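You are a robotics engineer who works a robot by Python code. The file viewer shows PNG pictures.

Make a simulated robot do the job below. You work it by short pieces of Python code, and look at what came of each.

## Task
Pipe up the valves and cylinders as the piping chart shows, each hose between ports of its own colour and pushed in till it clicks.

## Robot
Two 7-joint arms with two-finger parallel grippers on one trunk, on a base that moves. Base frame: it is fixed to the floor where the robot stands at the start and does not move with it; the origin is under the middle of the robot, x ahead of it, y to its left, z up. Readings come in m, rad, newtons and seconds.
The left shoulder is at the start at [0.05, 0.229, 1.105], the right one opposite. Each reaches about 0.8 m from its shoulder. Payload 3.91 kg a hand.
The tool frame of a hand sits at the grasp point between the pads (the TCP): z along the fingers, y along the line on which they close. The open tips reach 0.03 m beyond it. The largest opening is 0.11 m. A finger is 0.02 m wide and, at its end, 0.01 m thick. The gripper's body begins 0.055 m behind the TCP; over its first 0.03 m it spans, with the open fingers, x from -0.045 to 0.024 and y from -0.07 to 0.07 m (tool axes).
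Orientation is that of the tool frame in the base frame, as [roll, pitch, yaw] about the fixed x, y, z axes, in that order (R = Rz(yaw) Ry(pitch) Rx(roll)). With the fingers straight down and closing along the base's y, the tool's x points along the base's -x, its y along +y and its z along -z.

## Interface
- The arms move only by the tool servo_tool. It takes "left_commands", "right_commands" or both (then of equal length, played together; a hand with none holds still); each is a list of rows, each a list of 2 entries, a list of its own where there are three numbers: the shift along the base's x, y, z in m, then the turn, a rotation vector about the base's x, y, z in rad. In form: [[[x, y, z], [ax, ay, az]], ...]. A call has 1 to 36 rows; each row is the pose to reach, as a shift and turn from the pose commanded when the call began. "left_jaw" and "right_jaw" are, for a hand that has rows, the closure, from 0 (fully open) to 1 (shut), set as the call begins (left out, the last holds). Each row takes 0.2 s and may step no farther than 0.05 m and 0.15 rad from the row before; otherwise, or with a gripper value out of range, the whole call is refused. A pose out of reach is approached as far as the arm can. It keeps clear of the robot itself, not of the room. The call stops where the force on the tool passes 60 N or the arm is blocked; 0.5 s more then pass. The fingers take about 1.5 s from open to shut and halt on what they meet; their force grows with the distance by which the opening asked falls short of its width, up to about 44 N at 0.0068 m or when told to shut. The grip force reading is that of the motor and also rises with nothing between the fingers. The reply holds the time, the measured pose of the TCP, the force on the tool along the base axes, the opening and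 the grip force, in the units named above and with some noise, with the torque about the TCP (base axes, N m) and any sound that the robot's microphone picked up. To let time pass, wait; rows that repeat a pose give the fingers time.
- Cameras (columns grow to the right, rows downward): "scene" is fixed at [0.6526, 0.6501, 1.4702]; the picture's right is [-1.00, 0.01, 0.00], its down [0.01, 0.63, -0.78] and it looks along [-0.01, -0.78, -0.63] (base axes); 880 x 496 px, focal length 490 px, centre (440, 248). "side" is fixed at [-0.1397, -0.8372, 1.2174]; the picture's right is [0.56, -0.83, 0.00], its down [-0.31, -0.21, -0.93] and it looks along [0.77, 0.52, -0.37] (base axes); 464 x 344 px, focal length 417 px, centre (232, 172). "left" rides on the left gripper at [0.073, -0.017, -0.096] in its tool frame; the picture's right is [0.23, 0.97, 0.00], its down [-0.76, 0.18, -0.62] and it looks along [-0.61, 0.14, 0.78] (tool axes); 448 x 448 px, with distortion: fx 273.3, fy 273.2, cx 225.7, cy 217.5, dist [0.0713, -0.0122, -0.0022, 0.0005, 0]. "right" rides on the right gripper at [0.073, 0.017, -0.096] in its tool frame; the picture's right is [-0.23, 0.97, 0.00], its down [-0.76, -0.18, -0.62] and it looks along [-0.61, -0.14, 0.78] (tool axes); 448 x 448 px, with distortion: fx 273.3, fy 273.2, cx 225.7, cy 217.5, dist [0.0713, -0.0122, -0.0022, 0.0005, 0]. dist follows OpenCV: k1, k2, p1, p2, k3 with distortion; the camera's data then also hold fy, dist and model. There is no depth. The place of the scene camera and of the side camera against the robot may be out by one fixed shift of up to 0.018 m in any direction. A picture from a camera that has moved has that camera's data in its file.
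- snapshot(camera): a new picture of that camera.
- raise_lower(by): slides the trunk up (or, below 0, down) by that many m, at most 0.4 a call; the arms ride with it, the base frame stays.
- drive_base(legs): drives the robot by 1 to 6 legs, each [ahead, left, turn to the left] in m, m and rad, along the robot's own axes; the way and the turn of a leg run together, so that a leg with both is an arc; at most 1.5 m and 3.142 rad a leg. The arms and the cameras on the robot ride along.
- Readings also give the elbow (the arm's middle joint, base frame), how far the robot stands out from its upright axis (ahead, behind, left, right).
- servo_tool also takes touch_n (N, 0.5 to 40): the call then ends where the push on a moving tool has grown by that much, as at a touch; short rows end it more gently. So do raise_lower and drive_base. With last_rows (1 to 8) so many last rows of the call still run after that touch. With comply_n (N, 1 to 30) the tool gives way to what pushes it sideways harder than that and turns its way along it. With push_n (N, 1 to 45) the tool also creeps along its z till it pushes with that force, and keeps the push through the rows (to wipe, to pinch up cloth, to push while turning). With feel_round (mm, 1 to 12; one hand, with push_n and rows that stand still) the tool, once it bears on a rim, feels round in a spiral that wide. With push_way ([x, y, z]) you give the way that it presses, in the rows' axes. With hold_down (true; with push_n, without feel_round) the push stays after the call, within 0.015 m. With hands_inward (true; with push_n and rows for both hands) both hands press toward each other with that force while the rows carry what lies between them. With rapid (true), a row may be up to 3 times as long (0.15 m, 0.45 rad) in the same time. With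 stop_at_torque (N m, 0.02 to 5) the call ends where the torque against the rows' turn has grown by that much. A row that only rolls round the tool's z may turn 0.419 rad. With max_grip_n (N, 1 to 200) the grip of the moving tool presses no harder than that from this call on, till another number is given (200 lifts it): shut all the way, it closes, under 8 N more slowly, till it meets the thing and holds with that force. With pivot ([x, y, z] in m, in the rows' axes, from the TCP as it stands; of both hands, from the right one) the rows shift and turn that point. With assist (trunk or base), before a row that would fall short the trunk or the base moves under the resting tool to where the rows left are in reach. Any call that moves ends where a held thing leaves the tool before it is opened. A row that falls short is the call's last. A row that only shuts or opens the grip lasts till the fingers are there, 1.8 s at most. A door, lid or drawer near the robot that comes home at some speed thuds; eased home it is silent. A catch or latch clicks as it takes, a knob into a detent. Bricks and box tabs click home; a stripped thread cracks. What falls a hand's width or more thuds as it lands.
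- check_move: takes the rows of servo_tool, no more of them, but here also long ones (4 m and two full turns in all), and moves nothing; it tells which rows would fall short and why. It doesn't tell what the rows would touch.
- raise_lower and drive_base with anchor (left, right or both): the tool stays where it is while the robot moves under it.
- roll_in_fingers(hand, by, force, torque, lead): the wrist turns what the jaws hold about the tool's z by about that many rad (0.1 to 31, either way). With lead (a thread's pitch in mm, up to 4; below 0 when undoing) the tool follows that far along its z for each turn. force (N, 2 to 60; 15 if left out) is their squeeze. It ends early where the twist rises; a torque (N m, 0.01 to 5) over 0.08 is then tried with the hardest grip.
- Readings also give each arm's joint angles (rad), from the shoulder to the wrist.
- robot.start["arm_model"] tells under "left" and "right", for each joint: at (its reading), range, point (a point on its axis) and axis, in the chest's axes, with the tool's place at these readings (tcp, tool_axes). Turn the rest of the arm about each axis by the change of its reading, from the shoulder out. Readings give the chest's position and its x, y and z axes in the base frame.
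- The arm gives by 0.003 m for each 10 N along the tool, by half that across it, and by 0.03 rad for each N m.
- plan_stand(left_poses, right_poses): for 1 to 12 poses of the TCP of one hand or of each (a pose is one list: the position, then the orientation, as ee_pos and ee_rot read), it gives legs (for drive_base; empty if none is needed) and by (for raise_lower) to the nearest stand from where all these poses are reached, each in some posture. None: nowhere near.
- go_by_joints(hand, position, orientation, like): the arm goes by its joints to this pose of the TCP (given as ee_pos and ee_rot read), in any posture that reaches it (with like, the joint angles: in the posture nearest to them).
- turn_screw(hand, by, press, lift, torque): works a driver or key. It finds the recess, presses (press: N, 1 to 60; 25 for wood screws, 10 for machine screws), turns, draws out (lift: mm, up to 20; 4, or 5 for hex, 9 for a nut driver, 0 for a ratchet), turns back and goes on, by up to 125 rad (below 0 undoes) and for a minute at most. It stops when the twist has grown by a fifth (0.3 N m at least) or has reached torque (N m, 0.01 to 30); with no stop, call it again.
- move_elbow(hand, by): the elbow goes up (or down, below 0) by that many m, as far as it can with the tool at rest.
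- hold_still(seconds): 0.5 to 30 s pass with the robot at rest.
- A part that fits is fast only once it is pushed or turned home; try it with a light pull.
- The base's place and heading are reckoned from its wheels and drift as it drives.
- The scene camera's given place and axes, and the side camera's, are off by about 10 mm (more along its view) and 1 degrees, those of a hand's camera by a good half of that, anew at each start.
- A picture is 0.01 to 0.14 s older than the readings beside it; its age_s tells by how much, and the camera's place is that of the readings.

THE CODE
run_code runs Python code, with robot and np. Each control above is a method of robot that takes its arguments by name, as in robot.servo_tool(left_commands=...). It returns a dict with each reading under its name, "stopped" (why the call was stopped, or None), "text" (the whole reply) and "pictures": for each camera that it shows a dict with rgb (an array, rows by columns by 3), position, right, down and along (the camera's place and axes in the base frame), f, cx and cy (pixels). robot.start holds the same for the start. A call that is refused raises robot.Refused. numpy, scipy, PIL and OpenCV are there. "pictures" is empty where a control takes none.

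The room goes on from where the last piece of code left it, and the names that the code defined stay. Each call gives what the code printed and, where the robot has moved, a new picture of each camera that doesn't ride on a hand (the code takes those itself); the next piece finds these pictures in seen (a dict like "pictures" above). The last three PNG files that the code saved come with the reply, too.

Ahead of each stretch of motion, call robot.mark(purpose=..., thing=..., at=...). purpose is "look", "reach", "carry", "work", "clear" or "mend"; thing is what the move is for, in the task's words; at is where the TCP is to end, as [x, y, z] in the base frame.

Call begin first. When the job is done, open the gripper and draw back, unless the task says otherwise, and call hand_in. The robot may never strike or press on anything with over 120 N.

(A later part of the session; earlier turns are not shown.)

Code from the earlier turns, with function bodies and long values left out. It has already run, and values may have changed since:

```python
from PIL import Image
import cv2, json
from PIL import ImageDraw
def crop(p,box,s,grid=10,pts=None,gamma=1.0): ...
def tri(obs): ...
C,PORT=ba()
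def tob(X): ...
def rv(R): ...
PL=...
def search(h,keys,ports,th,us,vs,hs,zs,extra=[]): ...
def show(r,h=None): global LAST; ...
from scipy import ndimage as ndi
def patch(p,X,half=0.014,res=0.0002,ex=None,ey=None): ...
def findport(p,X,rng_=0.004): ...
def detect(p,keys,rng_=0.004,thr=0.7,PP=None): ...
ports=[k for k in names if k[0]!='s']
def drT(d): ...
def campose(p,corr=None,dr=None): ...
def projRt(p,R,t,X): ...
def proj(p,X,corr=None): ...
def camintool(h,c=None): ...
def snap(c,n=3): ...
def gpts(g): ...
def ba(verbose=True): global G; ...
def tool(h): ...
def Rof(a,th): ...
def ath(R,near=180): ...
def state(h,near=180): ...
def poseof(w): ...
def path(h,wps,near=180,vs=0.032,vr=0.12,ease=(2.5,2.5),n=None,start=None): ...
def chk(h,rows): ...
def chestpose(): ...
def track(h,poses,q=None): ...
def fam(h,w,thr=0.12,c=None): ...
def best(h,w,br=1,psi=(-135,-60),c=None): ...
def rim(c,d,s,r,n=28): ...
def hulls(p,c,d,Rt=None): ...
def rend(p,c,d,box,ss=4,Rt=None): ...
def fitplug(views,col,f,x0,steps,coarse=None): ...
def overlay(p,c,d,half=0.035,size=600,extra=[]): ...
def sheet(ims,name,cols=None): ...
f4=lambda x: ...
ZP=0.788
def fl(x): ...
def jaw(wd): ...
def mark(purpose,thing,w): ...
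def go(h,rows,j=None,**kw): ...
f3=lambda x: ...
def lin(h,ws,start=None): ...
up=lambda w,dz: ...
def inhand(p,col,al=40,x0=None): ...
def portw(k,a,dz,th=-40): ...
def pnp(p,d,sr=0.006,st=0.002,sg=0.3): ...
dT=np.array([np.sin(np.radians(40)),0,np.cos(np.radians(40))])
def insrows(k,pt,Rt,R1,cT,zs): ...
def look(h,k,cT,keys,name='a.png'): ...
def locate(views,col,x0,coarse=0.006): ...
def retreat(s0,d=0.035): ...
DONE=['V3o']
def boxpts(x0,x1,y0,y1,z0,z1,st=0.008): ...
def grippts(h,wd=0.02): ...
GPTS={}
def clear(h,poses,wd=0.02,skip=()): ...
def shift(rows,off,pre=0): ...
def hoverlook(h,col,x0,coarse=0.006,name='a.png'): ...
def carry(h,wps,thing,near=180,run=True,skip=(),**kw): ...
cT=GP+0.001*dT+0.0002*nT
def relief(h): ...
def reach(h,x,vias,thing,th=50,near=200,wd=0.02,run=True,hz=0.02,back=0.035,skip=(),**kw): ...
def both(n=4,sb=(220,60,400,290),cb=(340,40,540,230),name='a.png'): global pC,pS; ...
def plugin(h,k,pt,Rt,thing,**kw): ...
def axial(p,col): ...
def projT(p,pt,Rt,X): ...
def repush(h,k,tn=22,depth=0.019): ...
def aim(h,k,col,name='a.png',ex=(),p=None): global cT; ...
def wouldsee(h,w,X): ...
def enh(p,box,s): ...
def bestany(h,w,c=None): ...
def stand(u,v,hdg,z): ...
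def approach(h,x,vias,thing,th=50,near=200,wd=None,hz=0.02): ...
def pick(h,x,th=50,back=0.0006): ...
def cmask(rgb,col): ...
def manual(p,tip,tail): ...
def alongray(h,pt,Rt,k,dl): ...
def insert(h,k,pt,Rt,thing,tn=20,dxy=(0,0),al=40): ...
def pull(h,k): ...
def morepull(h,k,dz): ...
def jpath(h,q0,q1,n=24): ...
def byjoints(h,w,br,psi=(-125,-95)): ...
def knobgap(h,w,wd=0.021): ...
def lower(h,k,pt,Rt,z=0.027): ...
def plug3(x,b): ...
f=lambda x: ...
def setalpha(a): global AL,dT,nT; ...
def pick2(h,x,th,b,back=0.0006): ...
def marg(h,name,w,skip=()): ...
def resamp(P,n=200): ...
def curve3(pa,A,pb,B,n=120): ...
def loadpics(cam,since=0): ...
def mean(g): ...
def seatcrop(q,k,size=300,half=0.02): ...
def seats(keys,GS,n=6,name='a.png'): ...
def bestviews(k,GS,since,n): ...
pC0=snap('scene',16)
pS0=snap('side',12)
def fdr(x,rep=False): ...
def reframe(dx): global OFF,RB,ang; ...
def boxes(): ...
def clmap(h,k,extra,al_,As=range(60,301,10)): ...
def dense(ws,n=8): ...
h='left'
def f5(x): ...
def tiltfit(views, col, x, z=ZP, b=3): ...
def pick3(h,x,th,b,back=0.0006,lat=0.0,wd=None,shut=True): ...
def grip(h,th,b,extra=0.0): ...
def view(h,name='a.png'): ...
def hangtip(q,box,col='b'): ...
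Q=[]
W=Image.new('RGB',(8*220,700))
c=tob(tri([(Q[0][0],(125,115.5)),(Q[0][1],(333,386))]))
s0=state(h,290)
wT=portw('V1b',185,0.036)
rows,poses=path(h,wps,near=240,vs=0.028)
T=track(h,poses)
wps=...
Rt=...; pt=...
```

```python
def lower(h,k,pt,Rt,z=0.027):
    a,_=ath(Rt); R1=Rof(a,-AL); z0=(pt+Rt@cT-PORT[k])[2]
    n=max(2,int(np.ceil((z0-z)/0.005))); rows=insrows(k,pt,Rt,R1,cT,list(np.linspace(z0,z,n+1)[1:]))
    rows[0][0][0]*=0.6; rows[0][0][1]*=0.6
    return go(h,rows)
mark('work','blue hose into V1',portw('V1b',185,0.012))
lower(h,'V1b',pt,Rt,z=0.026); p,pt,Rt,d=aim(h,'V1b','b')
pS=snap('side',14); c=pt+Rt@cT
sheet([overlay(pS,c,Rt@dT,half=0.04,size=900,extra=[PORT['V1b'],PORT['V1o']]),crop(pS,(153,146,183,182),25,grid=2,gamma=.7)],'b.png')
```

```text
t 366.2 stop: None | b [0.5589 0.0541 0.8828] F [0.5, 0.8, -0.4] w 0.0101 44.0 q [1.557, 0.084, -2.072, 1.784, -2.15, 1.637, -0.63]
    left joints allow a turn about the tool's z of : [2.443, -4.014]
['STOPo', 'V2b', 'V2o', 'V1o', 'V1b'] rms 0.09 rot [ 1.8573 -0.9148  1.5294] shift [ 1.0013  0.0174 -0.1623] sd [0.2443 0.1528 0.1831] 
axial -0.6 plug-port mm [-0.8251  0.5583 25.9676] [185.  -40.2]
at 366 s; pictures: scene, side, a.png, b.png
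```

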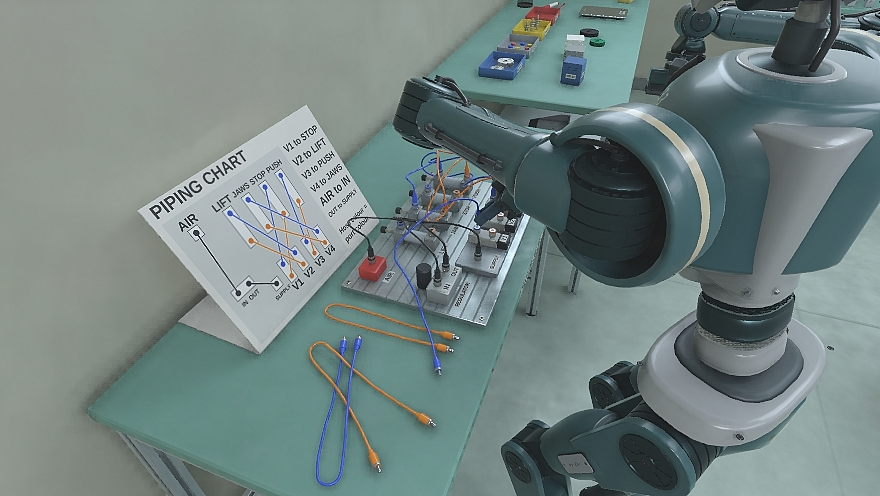

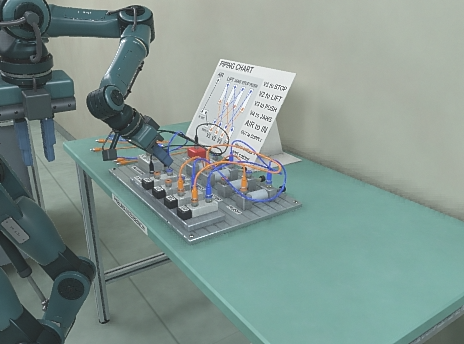

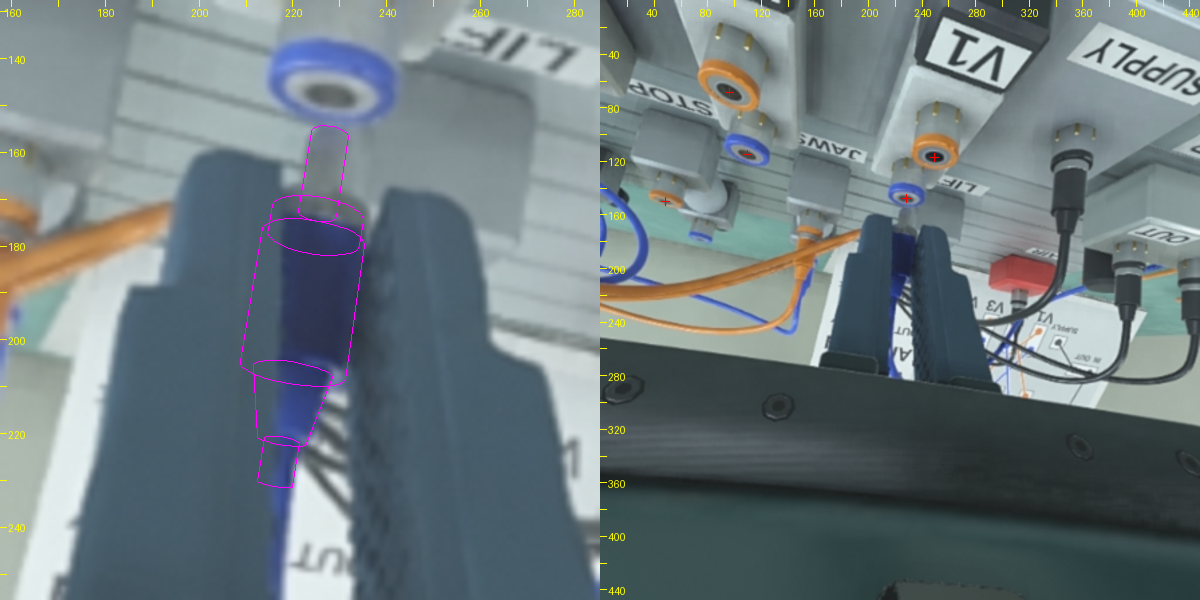

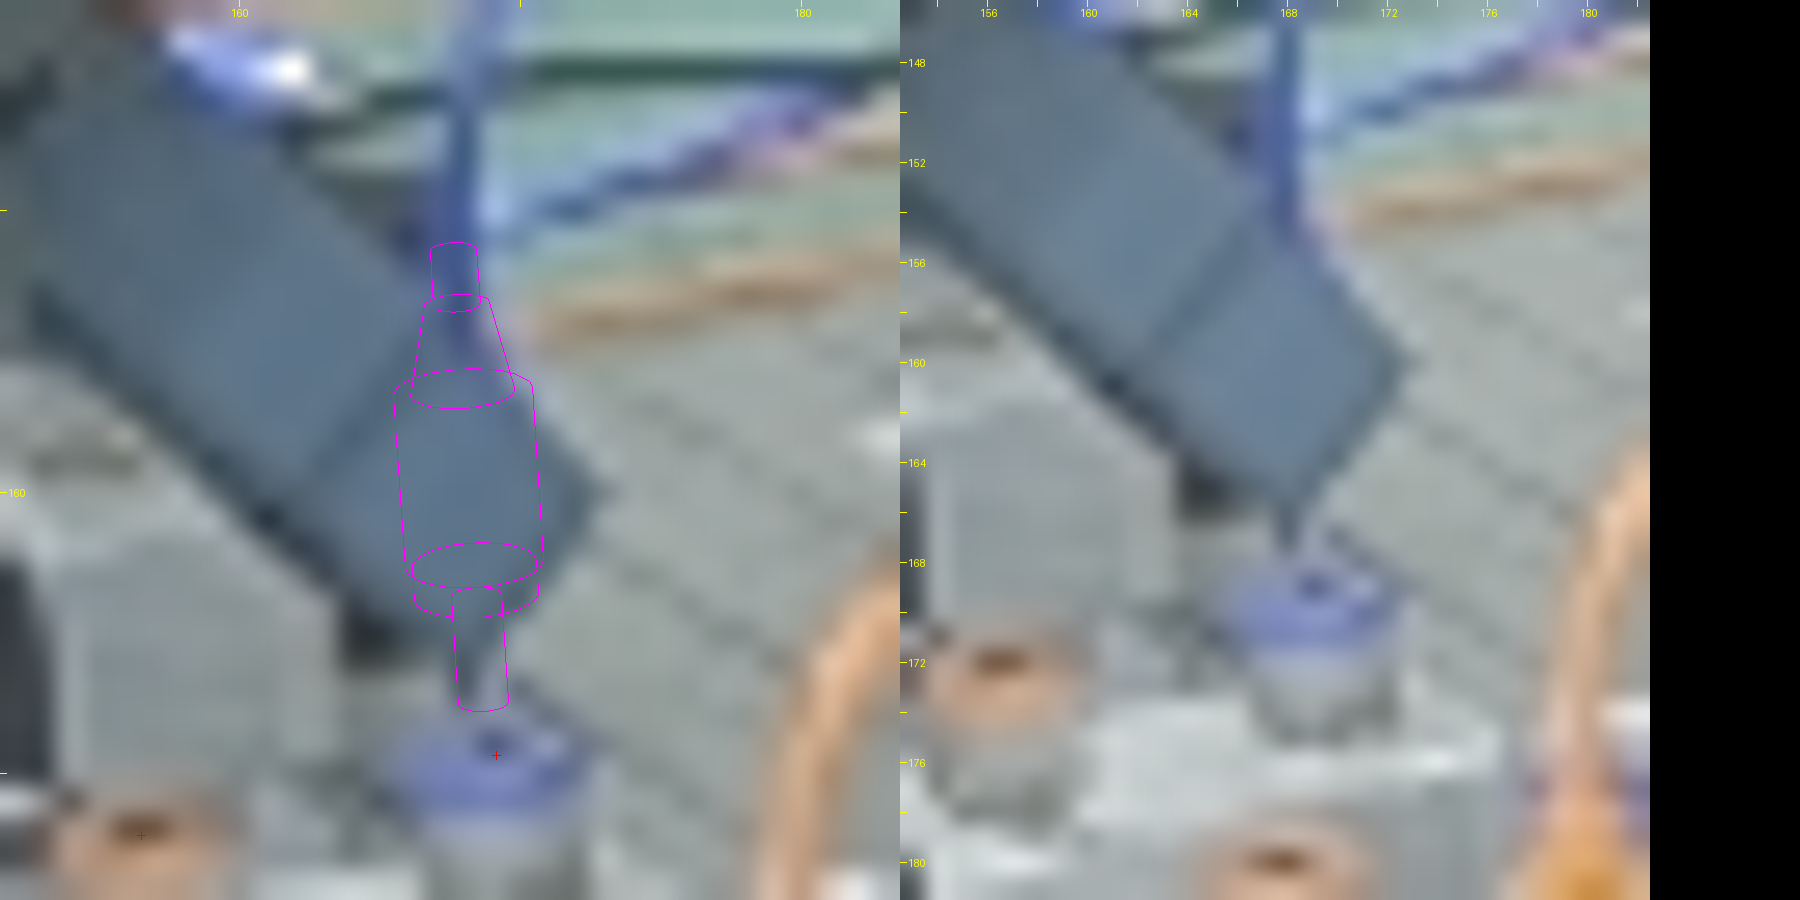

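```python
def pull(h,k):
    F0=LAST.get(h+'_mean force',LAST[h+'_contact_force'])[2]; z0=LAST[h+'_ee_pos'][2]
    dz=float(np.clip((F0+5.5)*0.0004,0.003,0.008))
    r=go(h,[[[0,0,z],[0,0,0]] for z in (dz/2,dz,dz,dz)])
    F=r.get(h+'_mean force',r[h+'_contact_force']); ok=F[2]<-2.2 and 'pop' not in str(r.get('heard'))
    if ok and k not in DONE: DONE.append(k)
    print('HOLDS' if ok else 'NOT SURE',F,'rose',round((r[h+'_ee_pos'][2]-z0)*1000,1)); return ok
ok=plugin(h,'V1b',pt,Rt,'blue hose into V1',dxy=(-0.0003,0)); p=view(h); print(ok)
```

```text
t 369.1 stop: stopped in row 12 (left hand): the force on the tool changed by as much as was asked; the commanded pose now lies on the row's line, as far along as the tool got | b [0.561  0.0533 0.8682] F [-1.4, 1.4, 3.3] w 0.0105 44.1 q [1.529, 0.072, -2.094, 1.756, -2.173, 1.621, -0.621]
    left joints allow a turn about the tool's z of : [2.443, -4.189]
    heard : snap
    stopped in row 12 (left hand) : the force on the tool changed by as much as was asked; the commanded pose now lies on the row's line, as far along as the tool got
height over port about 11.5 F [-1.8273  0.7622  3.3   ]
t 370.0 stop: None | b [0.5615 0.0532 0.8686] F [0.4, 0.5, -5.6] w 0.0105 43.8 q [1.532, 0.079, -2.087, 1.756, -2.162, 1.613, -0.634]
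    left_mean force : [-0.33, -1.13, -5.61]
    right_mean force : [0.35, 0.4, 0.07]
    left joints allow a turn about the tool's z of : [2.443, -4.189]
HOLDS [-0.33, -1.13, -5.61] rose 0.4
True
at 370 s; pictures: scene, side, a.png
```

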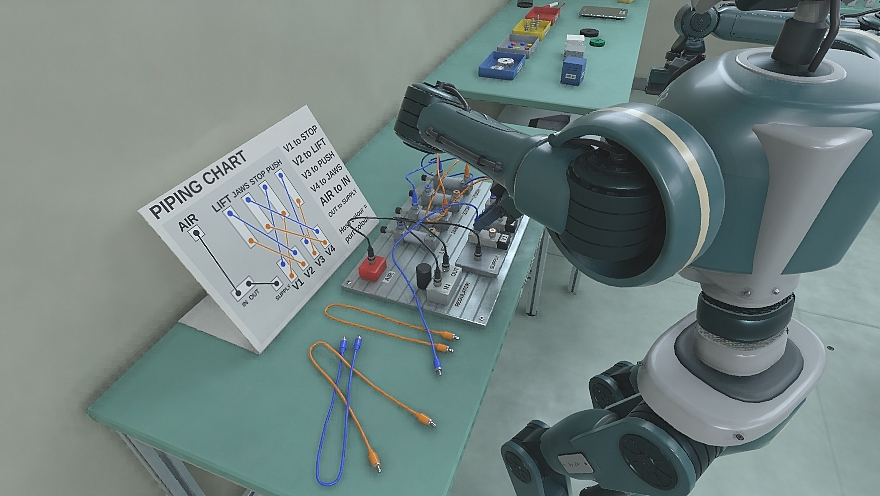

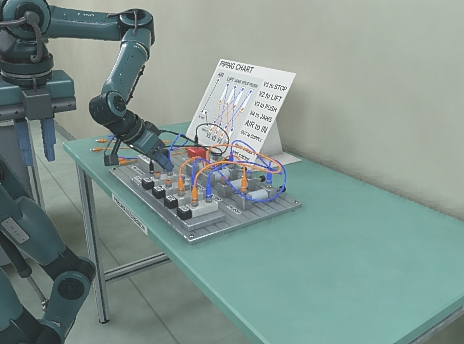

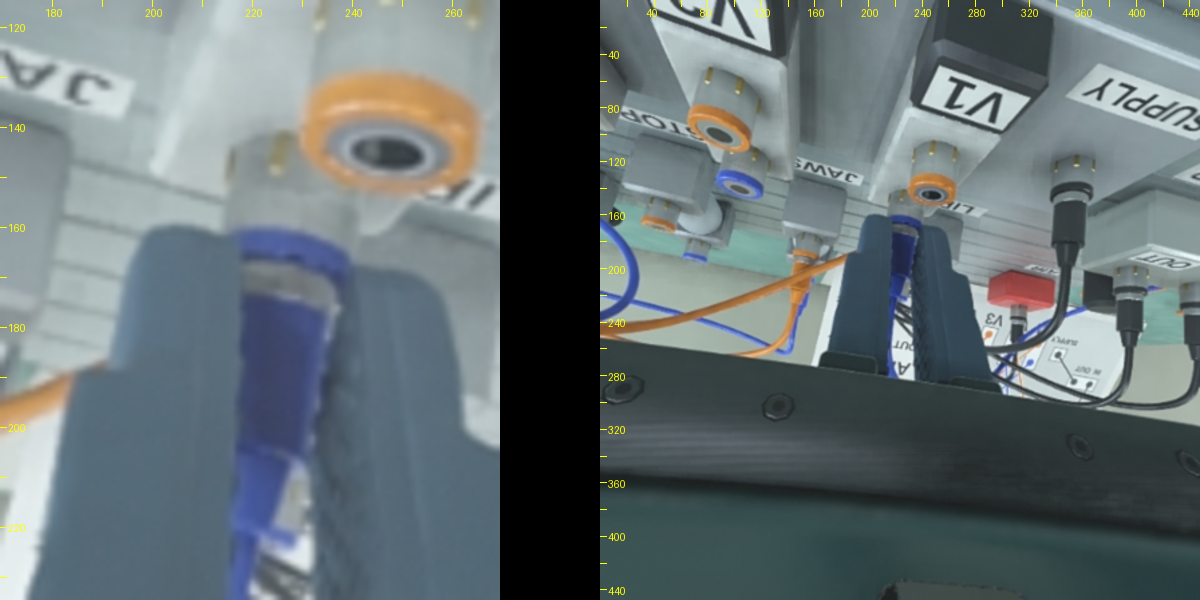

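```python
pC=snap('scene',10); pS=snap('side',10)
x=locate([pC],'b',manual(pC,(439,376),(434.5,357)),0.003)
sheet([overlay(pC,*f3(x),half=.05),overlay(pS,*f3(x),half=.07),crop(pC,(370,190,510,390),4)],'a.png')
for th in (50,46,42,38): marg(h,'free',np.r_[x[:2],ZP,x[2],th]); print(clear(h,[poseof(np.r_[x[:2],ZP,x[2],th])]))
```

```text
manual [  0.5452   0.3794 122.5197] 0.039593187868567366
plug [  0.5449   0.3774 122.7636] 0.74
free [123.  50.] br0 0.39 [ 1.37  0.81 -2.17  1.74  1.74 -1.61  0.51] br1 0.37 [-1.4   1.61 -2.63] (0.9, 'INplug') (5.5, 'reg') (103.2, 'INplug')
{'body': (5.5, 'reg', 0), 'cam': (103.2, 'INplug', 0), 'wrist': (0.9, 'INplug', 0), 'fing': (57.1, 'board', 0)}
free [123.  46.] br0 0.42 [ 1.35  0.86 -2.13  1.81  1.68 -1.59  0.54] br1 0.4 [-1.46  1.59 -2.6 ] (9.9, 'INplug') (13.7, 'reg') (114.3, 'INplug')
{'body': (13.7, 'reg', 0), 'cam': (114.3, 'INplug', 0), 'wrist': (9.9, 'INplug', 0), 'fing': (61.7, 'reg', 0)}
free [123.  42.] br0 0.44 [ 1.33  0.92 -2.08  1.87  1.61 -1.57  0.56] br1 0.42 [-1.53  1.57 -2.58] (19.6, 'INplug') (21.1, 'reg') (125.2, 'INplug')
{'body': (21.1, 'reg', 0), 'cam': (125.2, 'INplug', 0), 'wrist': (19.6, 'INplug', 0), 'fing': (66.0, 'reg', 0)}
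free [123.  38.] br0 0.48 [ 1.35  0.96 -2.09  1.92  1.57 -1.52  0.57] br1 0.43 [-1.57  1.52 -2.57] (28.6, 'reg') (28.6, 'reg') (135.9, 'INplug')
{'body': (28.6, 'reg', 0), 'cam': (135.9, 'INplug', 0), 'wrist': (30.4, 'INplug', 0), 'fing': (70.6, 'board', 0)}
at 370 s; pictures: a.png
```

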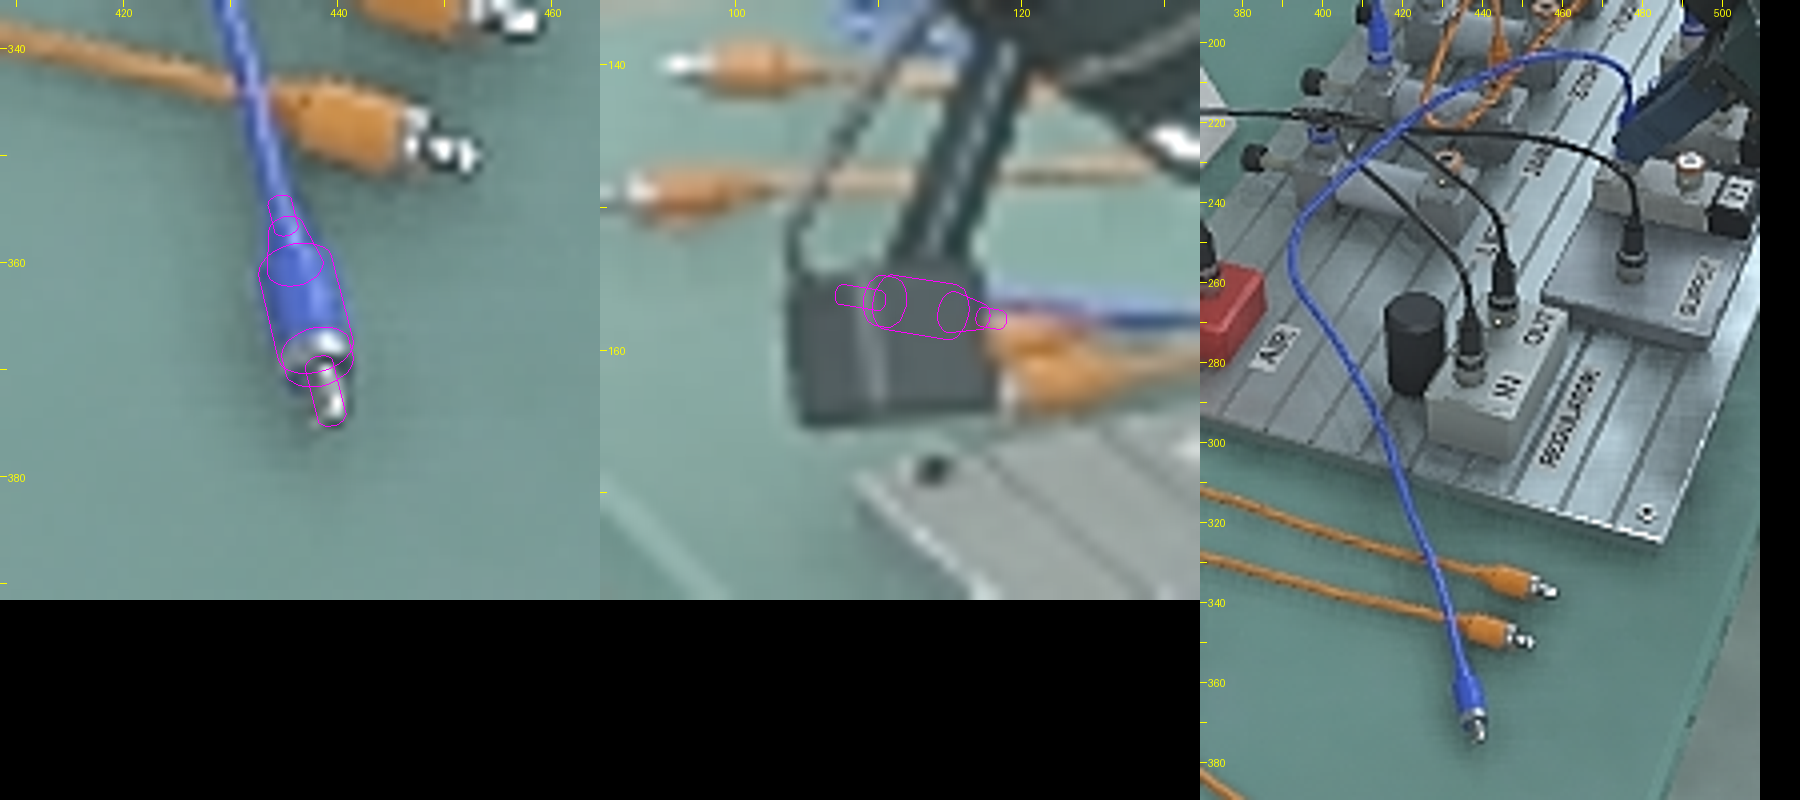

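```python
vias=[[0.545,0.12,0.95,163,-14],[0.54,0.29,0.95,130,25]]
if reach(h,x,vias,'free end of the blue hose for STOP',th=41,near=160,hz=0.028):
    p,x=hoverlook(h,'b',x); tiltfit([p,pC],'b',x); pS=snap('side',10)
    sheet([overlay(pS,*f3(x),half=.05),crop(pS,(80,70,220,190),6)],'b.png')
```

```text
24 every row is in reach 
path {'body': (35.4, 'INplug', 19), 'cam': (145.3, 'table', 0), 'wrist': (40.4, 'INplug', 19), 'fing': (37.9, 'V1bplug', 0)} 
pick {'body': (23.0, 'reg', 0), 'cam': (127.9, 'INplug', 0), 'wrist': (22.2, 'INplug', 0), 'fing': (67.2, 'reg', 0)}
t 375.3 stop: None | b [0.5495 0.3657 0.8384] F [0.0, 0.9, -0.2] w 0.0204 0.0 q [1.391, 0.965, -2.061, 1.948, -1.51, 1.611, -2.552]
    left joints allow a turn about the tool's z of : [0.349, -5.585]
plug [  0.5451   0.3777 124.2936] 1.01
hand [  0.5446   0.3764   0.8177 122.8534  40.7937]
-4 [(array([  0.545 ,   0.3776, 124.7207]), 1.001), (array([  0.5445,   0.378 , 123.2827]), 0.716)]
0 [(array([  0.5451,   0.3777, 124.2996]), 1.013), (array([  0.5448,   0.3774, 123.0071]), 0.743)]
4 [(array([  0.5452,   0.3774, 123.8061]), 1.013), (array([  0.5451,   0.3773, 123.2538]), 0.764)]
8 [(array([  0.5452,   0.3772, 123.3377]), 1.009), (array([  0.5451,   0.3773, 124.0554]), 0.78)]
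12 [(array([  0.5453,   0.377 , 122.779 ]), 1.003), (array([  0.5451,   0.3775, 124.7706]), 0.793)]
16 [(array([  0.5454,   0.3768, 122.2833]), 0.995), (array([  0.5454,   0.3772, 124.873 ]), 0.803)]
at 375 s; pictures: scene, side, a.png, b.png
```

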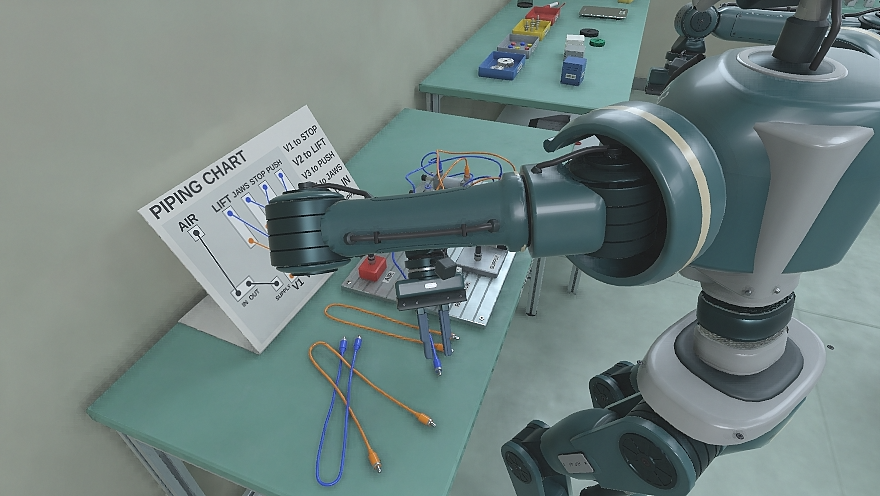

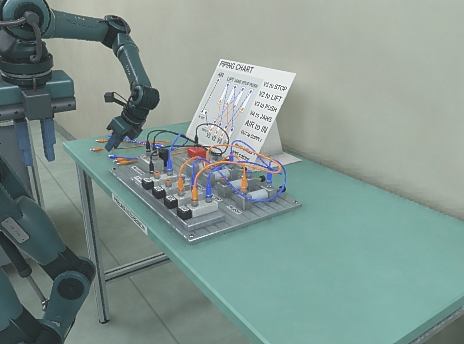

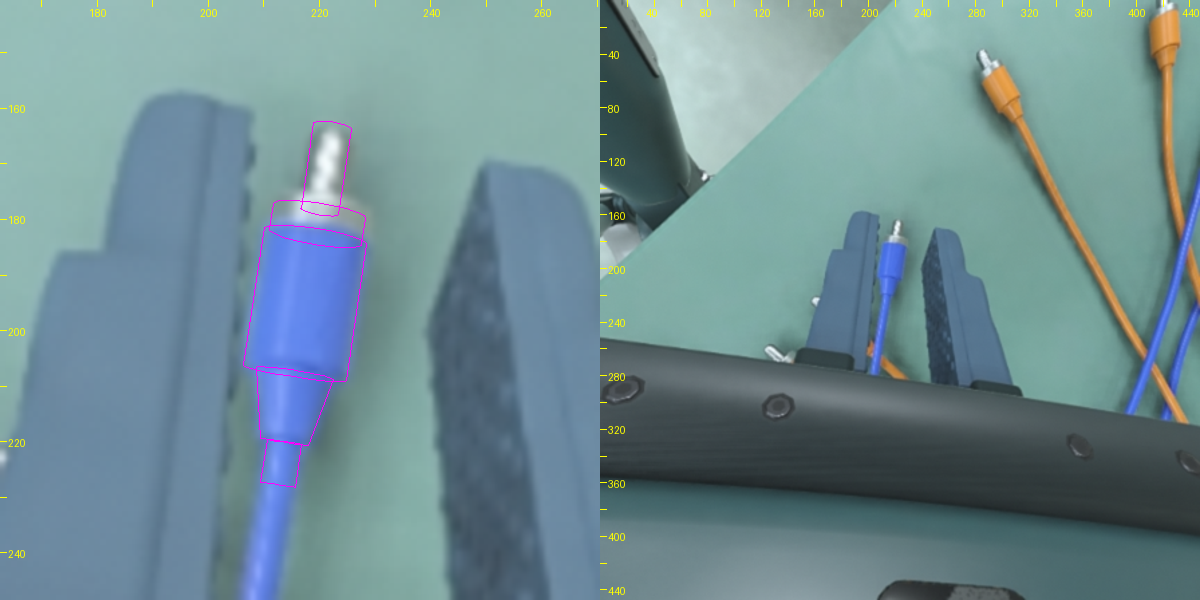

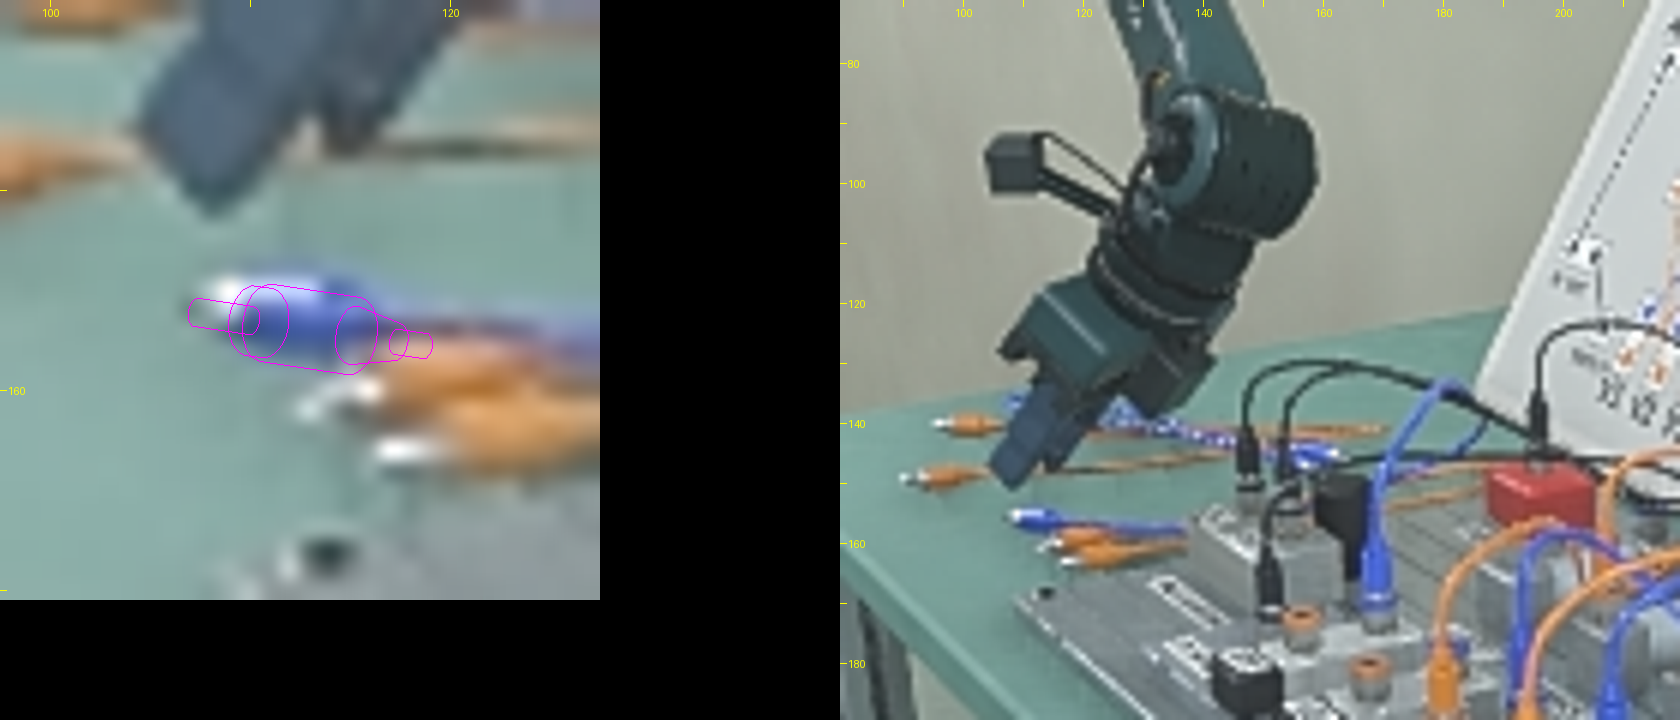

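```python
sheet([crop(pS0,(170,130,295,205),14,grid=5,gamma=.85)],'a.png'); sheet([crop(pC0,(395,140,525,230),13,grid=5,gamma=.85)],'b.png')
```

```text
at 375 s; pictures: a.png, b.png
```

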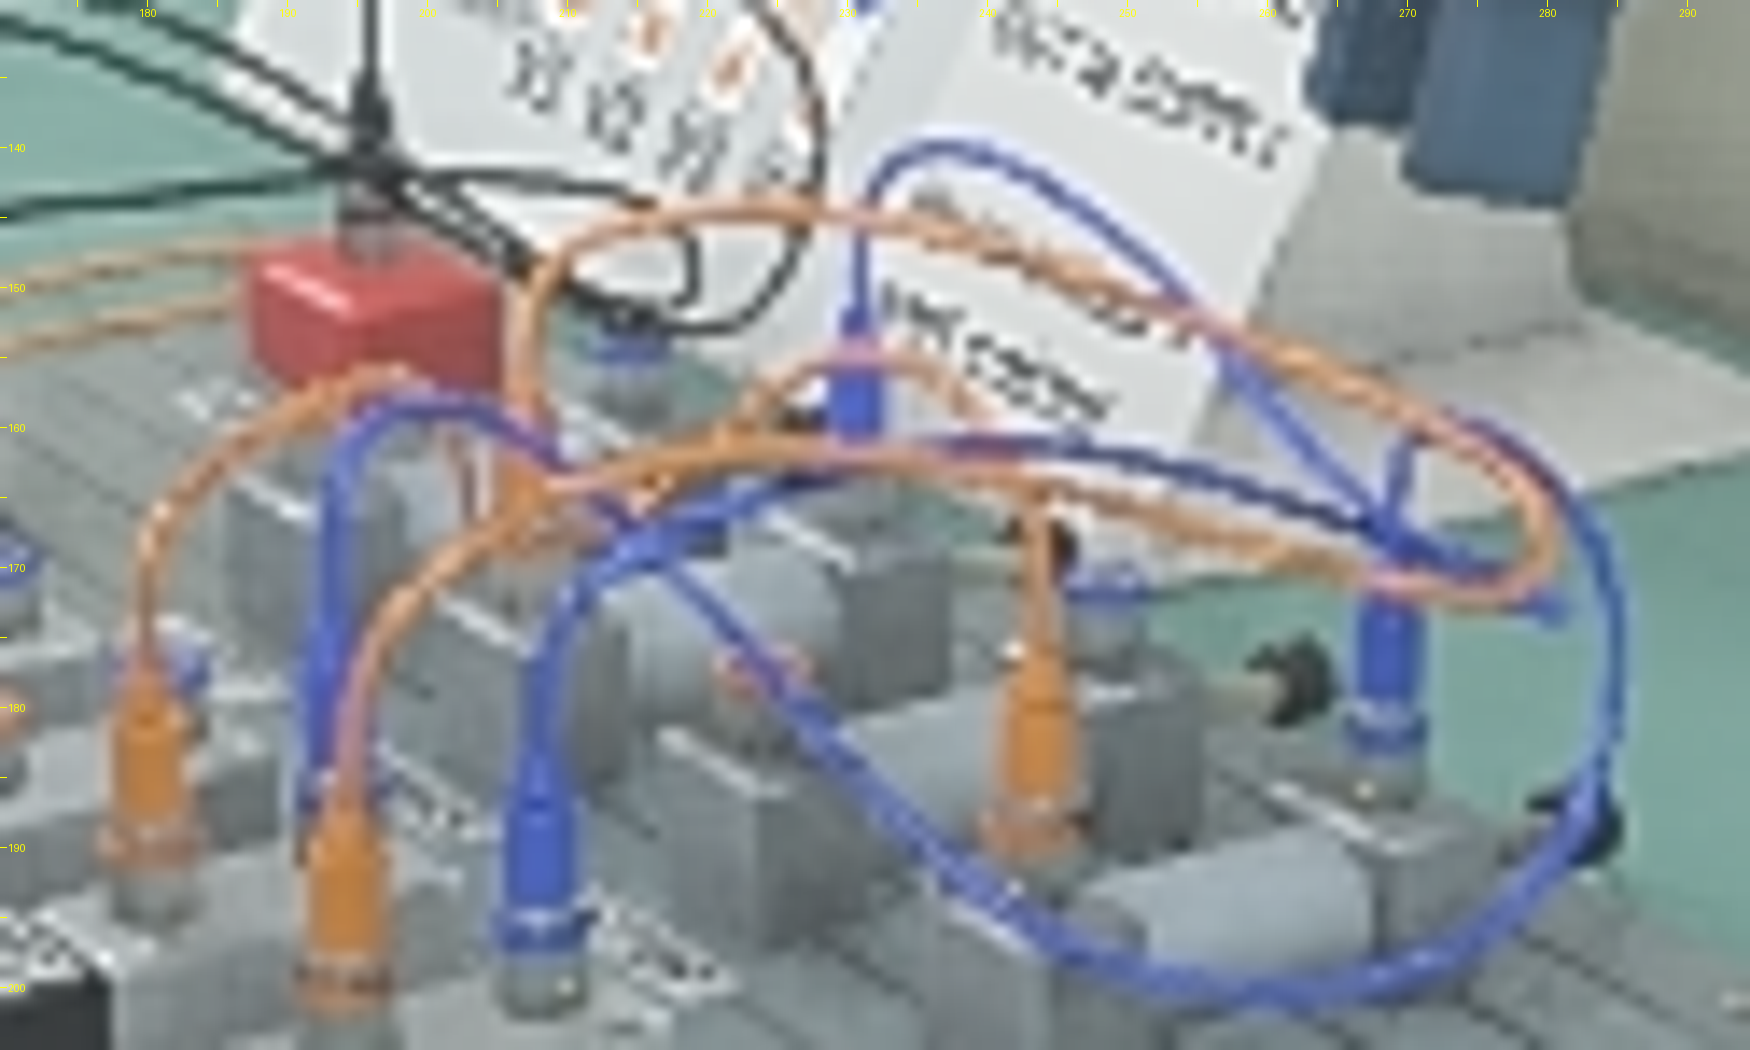

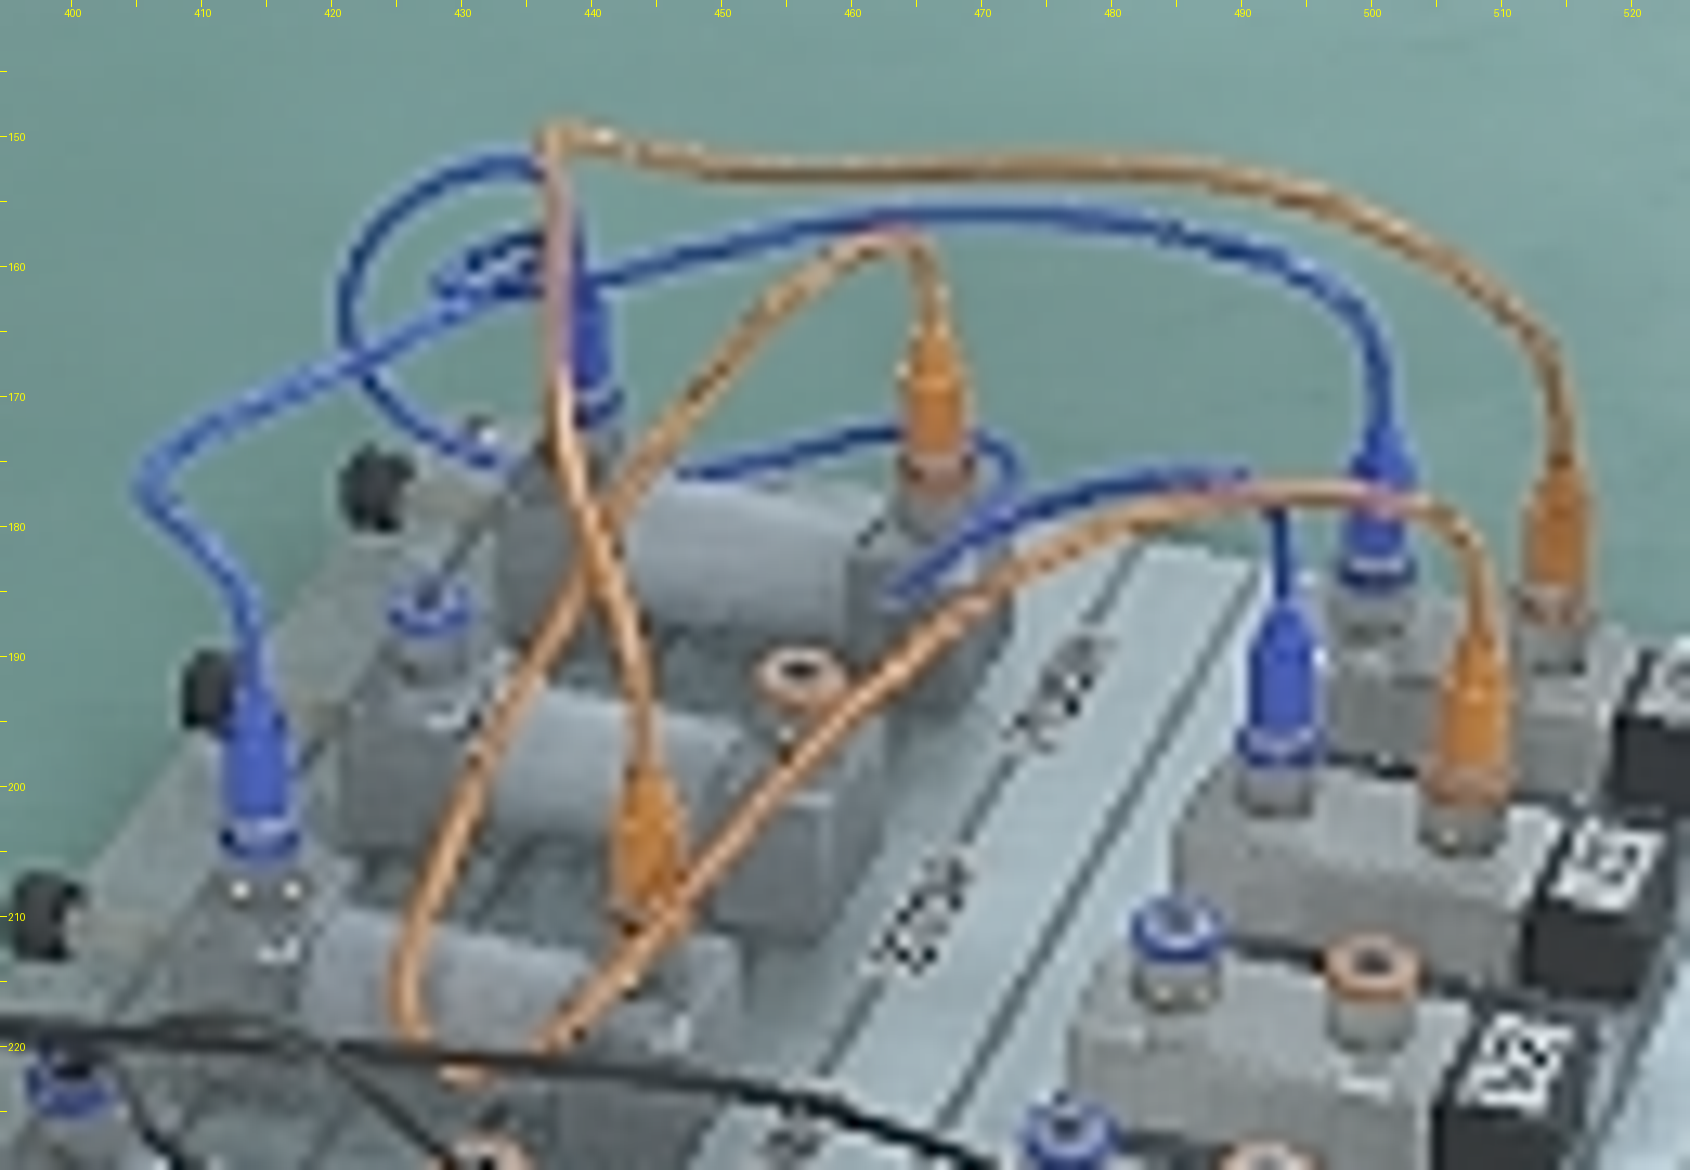

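```python
H={}
H['oV3']=curve3(pC0,[(508.5,187),(507.5,181),(504,178.3),(496,177.2),(484,178.8),(472,184),(461,193.5),(450,205.5),(441,216),(435,221),(430.5,222),(426.5,220),(425.5,215),(428,206),(434,193),(441,179),(450,168),(457,161),(462,158),(465,158.5),(466.3,164)],
 pS0,[(180,176),(180.3,168),(184,163),(191,158.5),(197,156),(200.5,158),(203,165),(205,170),(209,171),(214,167),(219,162.5),(224,157.5),(230,154.3),(235.5,155.3),(240,159.5),(243,166),(243.7,175)])
H['oV4']=curve3(pC0,[(444.5,197),(443,189),(439.7,179.5),(437.6,170),(437.2,160),(436.8,152),(437.5,149.7),(442,150.5),(450,152.5),(462,152.8),(478,152.3),(491,153.5),(501,157),(509,162),(513.5,167.5),(514.5,174)],
 pS0,[(207.2,158),(207.3,152),(210,147.5),(217,145),(226,144.6),(237,146.5),(250,151),(262,155.5),(272,160),(278,164.5),(279.8,168.5),(277,171.5),(270,171.3),(258,168),(244,164),(230,162),(220,162),(210,164.5),(202,169),(196.5,176),(194.3,184)])
H['bV4']=curve3(pC0,[(414,191),(412.5,184.5),(408.5,180.5),(405.8,177),(408,173.5),(415,170.3),(425,165.7),(434,160.5),(438,158)],
 pS0,[(231,151),(231.5,144),(234,140.7),(238,140),(245,143),(253,149.5),(262,160.5),(270,168.5),(277,172)])
H['kAIR']=curve3(pC0,[(369.5,245),(367,238),(360,233),(351,227),(348,222),(350,218.5),(357,216.7),(370,217),(385,218),(397,219.5),(402,222),(406,227),(414,233.5),(423,243),(432,253),(436,260),(437,268)],
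 pS0,[(196,134),(196.5,128),(200,124.5),(208,123.2),(215,124.5),(223,129),(227.5,136),(228,143),(225,150),(220,153),(213,152),(205,148),(196,143),(185,137.5),(170,131.5),(158,130),(151,131.5),(147.5,136),(147.3,141)])
H['kOUT']=curve3(pC0,[(478.3,242),(477.3,235),(473,230.7),(462,225.7),(448,222.7),(430,221),(415,219.7),(403,219),(395,218.7),(392,218.5),(398,218.5),(410,218.3),(418,220.3),(426,227),(436,235),(442,241.5),(445,247),(445.3,253)],
 pS0,[(150.7,160),(151,154.5),(154,151),(163,146.8),(178,143.5),(196,141.7),(208,142.3),(216,144),(219,148),(218,151),(214,151.7),(206,147),(196,139.7),(183,132),(172,128.7),(164,129),(157,132.5),(153.8,138),(153.5,144)])
def topview(H,ws=(),h='left',u0=.46,u1=.84,v0=-.2,v1=.3,res=0.0004,name='a.png'):
    im=Image.new('RGB',(int((v1-v0)/res),int((u1-u0)/res)),(235,235,235)); dr=ImageDraw.Draw(im); f=lambda u,v:((v1-v)/res,(u1-u)/res)
    for b in boxes(): dr.rectangle([f(b[2],b[4]),f(b[1],b[3])],outline=(150,150,150))
    for k in ports: q=f(*tob(PORT[k])[:2]); dr.text((q[0]-14,q[1]+20),k,fill=(0,100,0))
    for k,X in H.items():
        col={'o':(230,120,20),'b':(30,60,220),'k':(0,0,0)}[k[0]]; dr.line([f(*x[:2]) for x in X],fill=col,width=8)
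        for x in X[::5]: q=f(*x[:2]); dr.text((q[0]+6,q[1]),'%d'%round(x[2]*1000),fill=(200,0,100))
    for w in ws:
        p_,R_=poseof(w)
        if (h,0.012) not in GPTS: GPTS[h,0.012]=grippts(h,0.012)
        for nm,X in GPTS[h,0.012].items():
            if nm=='wrist': continue
            Y=tob(p_+X@R_.T); hl=cv2.convexHull(Y[:,:2].astype(np.float32))[:,0]; dr.line([f(*y) for y in list(hl)+[hl[0]]],fill=(0,170,0),width=2)
    for u in np.arange(.5,u1,.05): dr.text((2,f(u,0)[1]-5),'%.2f'%u,fill=(0,0,0))
    for v in np.arange(-.15,v1,.05): dr.text((f(0,v)[0]-10,2),'%.2f'%v,fill=(0,0,0))
    im.save(name)
topview(H,[portw('STOPb',135,0.011,-43)])
```

```text
len 0.463 rms mm 0.7
len 0.454 rms mm 0.8
len 0.219 rms mm 0.7
len 0.461 rms mm 0.8
len 0.457 rms mm 1.2
at 375 s; pictures: a.png
```

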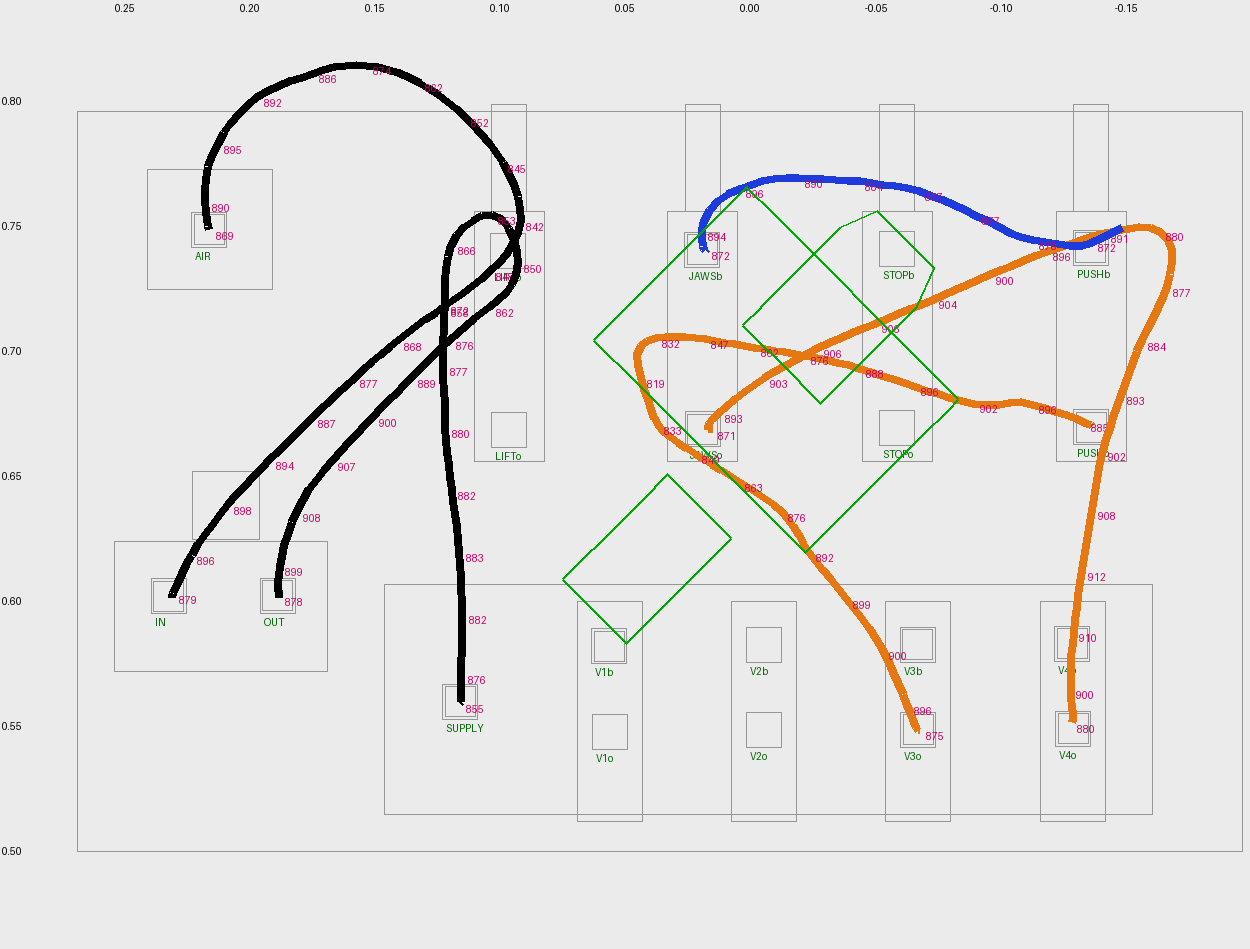

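```python
x=np.array([0.5452,0.3774,123.7])
for a in (120,125,130,135): w=portw('STOPb',a,0.009,-43); print(a,clear(h,[poseof(w)],0.02,('STOPb',)),round(best(h,w,1)[0],2))
wT=portw('STOPb',128,0.036,-43)
wps=[[0.548,0.372,0.85,124,40],[0.60,0.30,1.0,126,18],[0.685,0.12,1.07,124,-10],[0.738,-0.045,0.99,126,-37],up(wT,0.016)]
rows,poses=path(h,wps,near=130,start=poseof(np.r_[x[:2],ZP,x[2],43])); T=track(h,poses); print([float(round(t[1],2)) for t in T],max(t[0] for t in T))
p0,R0=tool(h); t=chk(h,lin(h,[np.r_[x[:2],ZP,x[2],43]])+[[fl(p_-p0),fl(rv(R_@R0.T))] for p_,R_ in poses]+lin(h,[portw('STOPb',128,z,-43) for z in (.03,0.0)])); print(t)
if t.startswith('every') and pick3(h,x,43,4):
    if carry(h,wps,'blue hose to STOP',near=130): p,pt,Rt,d=aim(h,'STOPb','b')
```

```text
120 {'body': (18.9, 'JAWSbplug', 0), 'cam': (16.8, 'LIFTo', 0), 'wrist': (48.3, 'JAWSoplug', 0), 'fing': (7.7, 'STOP', 0)} 0.58
125 {'body': (19.2, 'JAWSbplug', 0), 'cam': (21.2, 'JAWSoplug', 0), 'wrist': (47.8, 'JAWSoplug', 0), 'fing': (7.7, 'STOP', 0)} 0.5
130 {'body': (20.4, 'JAWSbplug', 0), 'cam': (12.1, 'V1bplug', 0), 'wrist': (47.6, 'JAWSoplug', 0), 'fing': (7.7, 'STOP', 0)} 0.47
135 {'body': (22.4, 'JAWSbplug', 0), 'cam': (8.6, 'V1bplug', 0), 'wrist': (47.6, 'JAWSoplug', 0), 'fing': (7.7, 'STOP', 0)} 0.45
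[0.4, 0.35, 0.3, 0.26, 0.23, 0.21, 0.2, 0.2, 0.22, 0.25, 0.28, 0.31, 0.36, 0.41, 0.45, 0.46, 0.47, 0.5, 0.53, 0.57, 0.63, 0.72, 0.73, 0.62, 0.55, 0.52] 1.4172088426277122e-05
every row is in reach
t 377.5 stop: stopped in row 8 (left hand): the force on the tool changed by as much as was asked; the commanded pose now lies on the row's line, as far along as the tool got | b [0.5519 0.3666 0.8078] F [-0.3, 0.3, 0.4] w 0.0204 0.1 q [1.349, 0.901, -2.105, 1.845, -1.496, 1.566, -2.583]
    left joints allow a turn about the tool's z of : [0.349, -5.585]
    stopped in row 8 (left hand) : the force on the tool changed by as much as was asked; the commanded pose now lies on the row's line, as far along as the tool got
at [  0.5466   0.3766   0.7883 123.6125  43.1596]
rise 0.0010563522831575477
t 378.1 stop: None | b [0.5518 0.3659 0.809 ] F [-0.2, 0.3, 0.2] w 0.0102 44.3 q [1.351, 0.902, -2.103, 1.847, -1.496, 1.567, -2.583]
    left_mean force : [-0.11, 0.15, -0.2]
    right_mean force : [-0.12, 0.16, -0.08]
    left joints allow a turn about the tool's z of : [0.349, -5.585]
26 every row is in reach {'body': (54.6, 'INplug', 0), 'cam': (38.5, 'V1bplug', 23), 'wrist': (67.4, 'INplug', 0), 'fing': (39.9, 'STOPb', 23)}
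t 383.7 stop: None | b [ 0.728  -0.0439  0.904 ] F [-0.1, -0.4, 0.5] w 0.0101 44.4 q [1.424, 0.415, -1.803, 1.412, -2.351, 0.771, -2.051]
    left joints allow a turn about the tool's z of : [1.571, -5.76]
['STOPb'] rms 0.0 rot [ 0.1666  0.229  -0.0536] shift [-0.3689  0.1536 -0.487 ] sd [0.788  1.6211 1.082 ] 
axial 0.2 plug-port mm [ 0.9466 -1.2198 49.0922] [128.  -43.1]
at 384 s; pictures: scene, side, a.png
```

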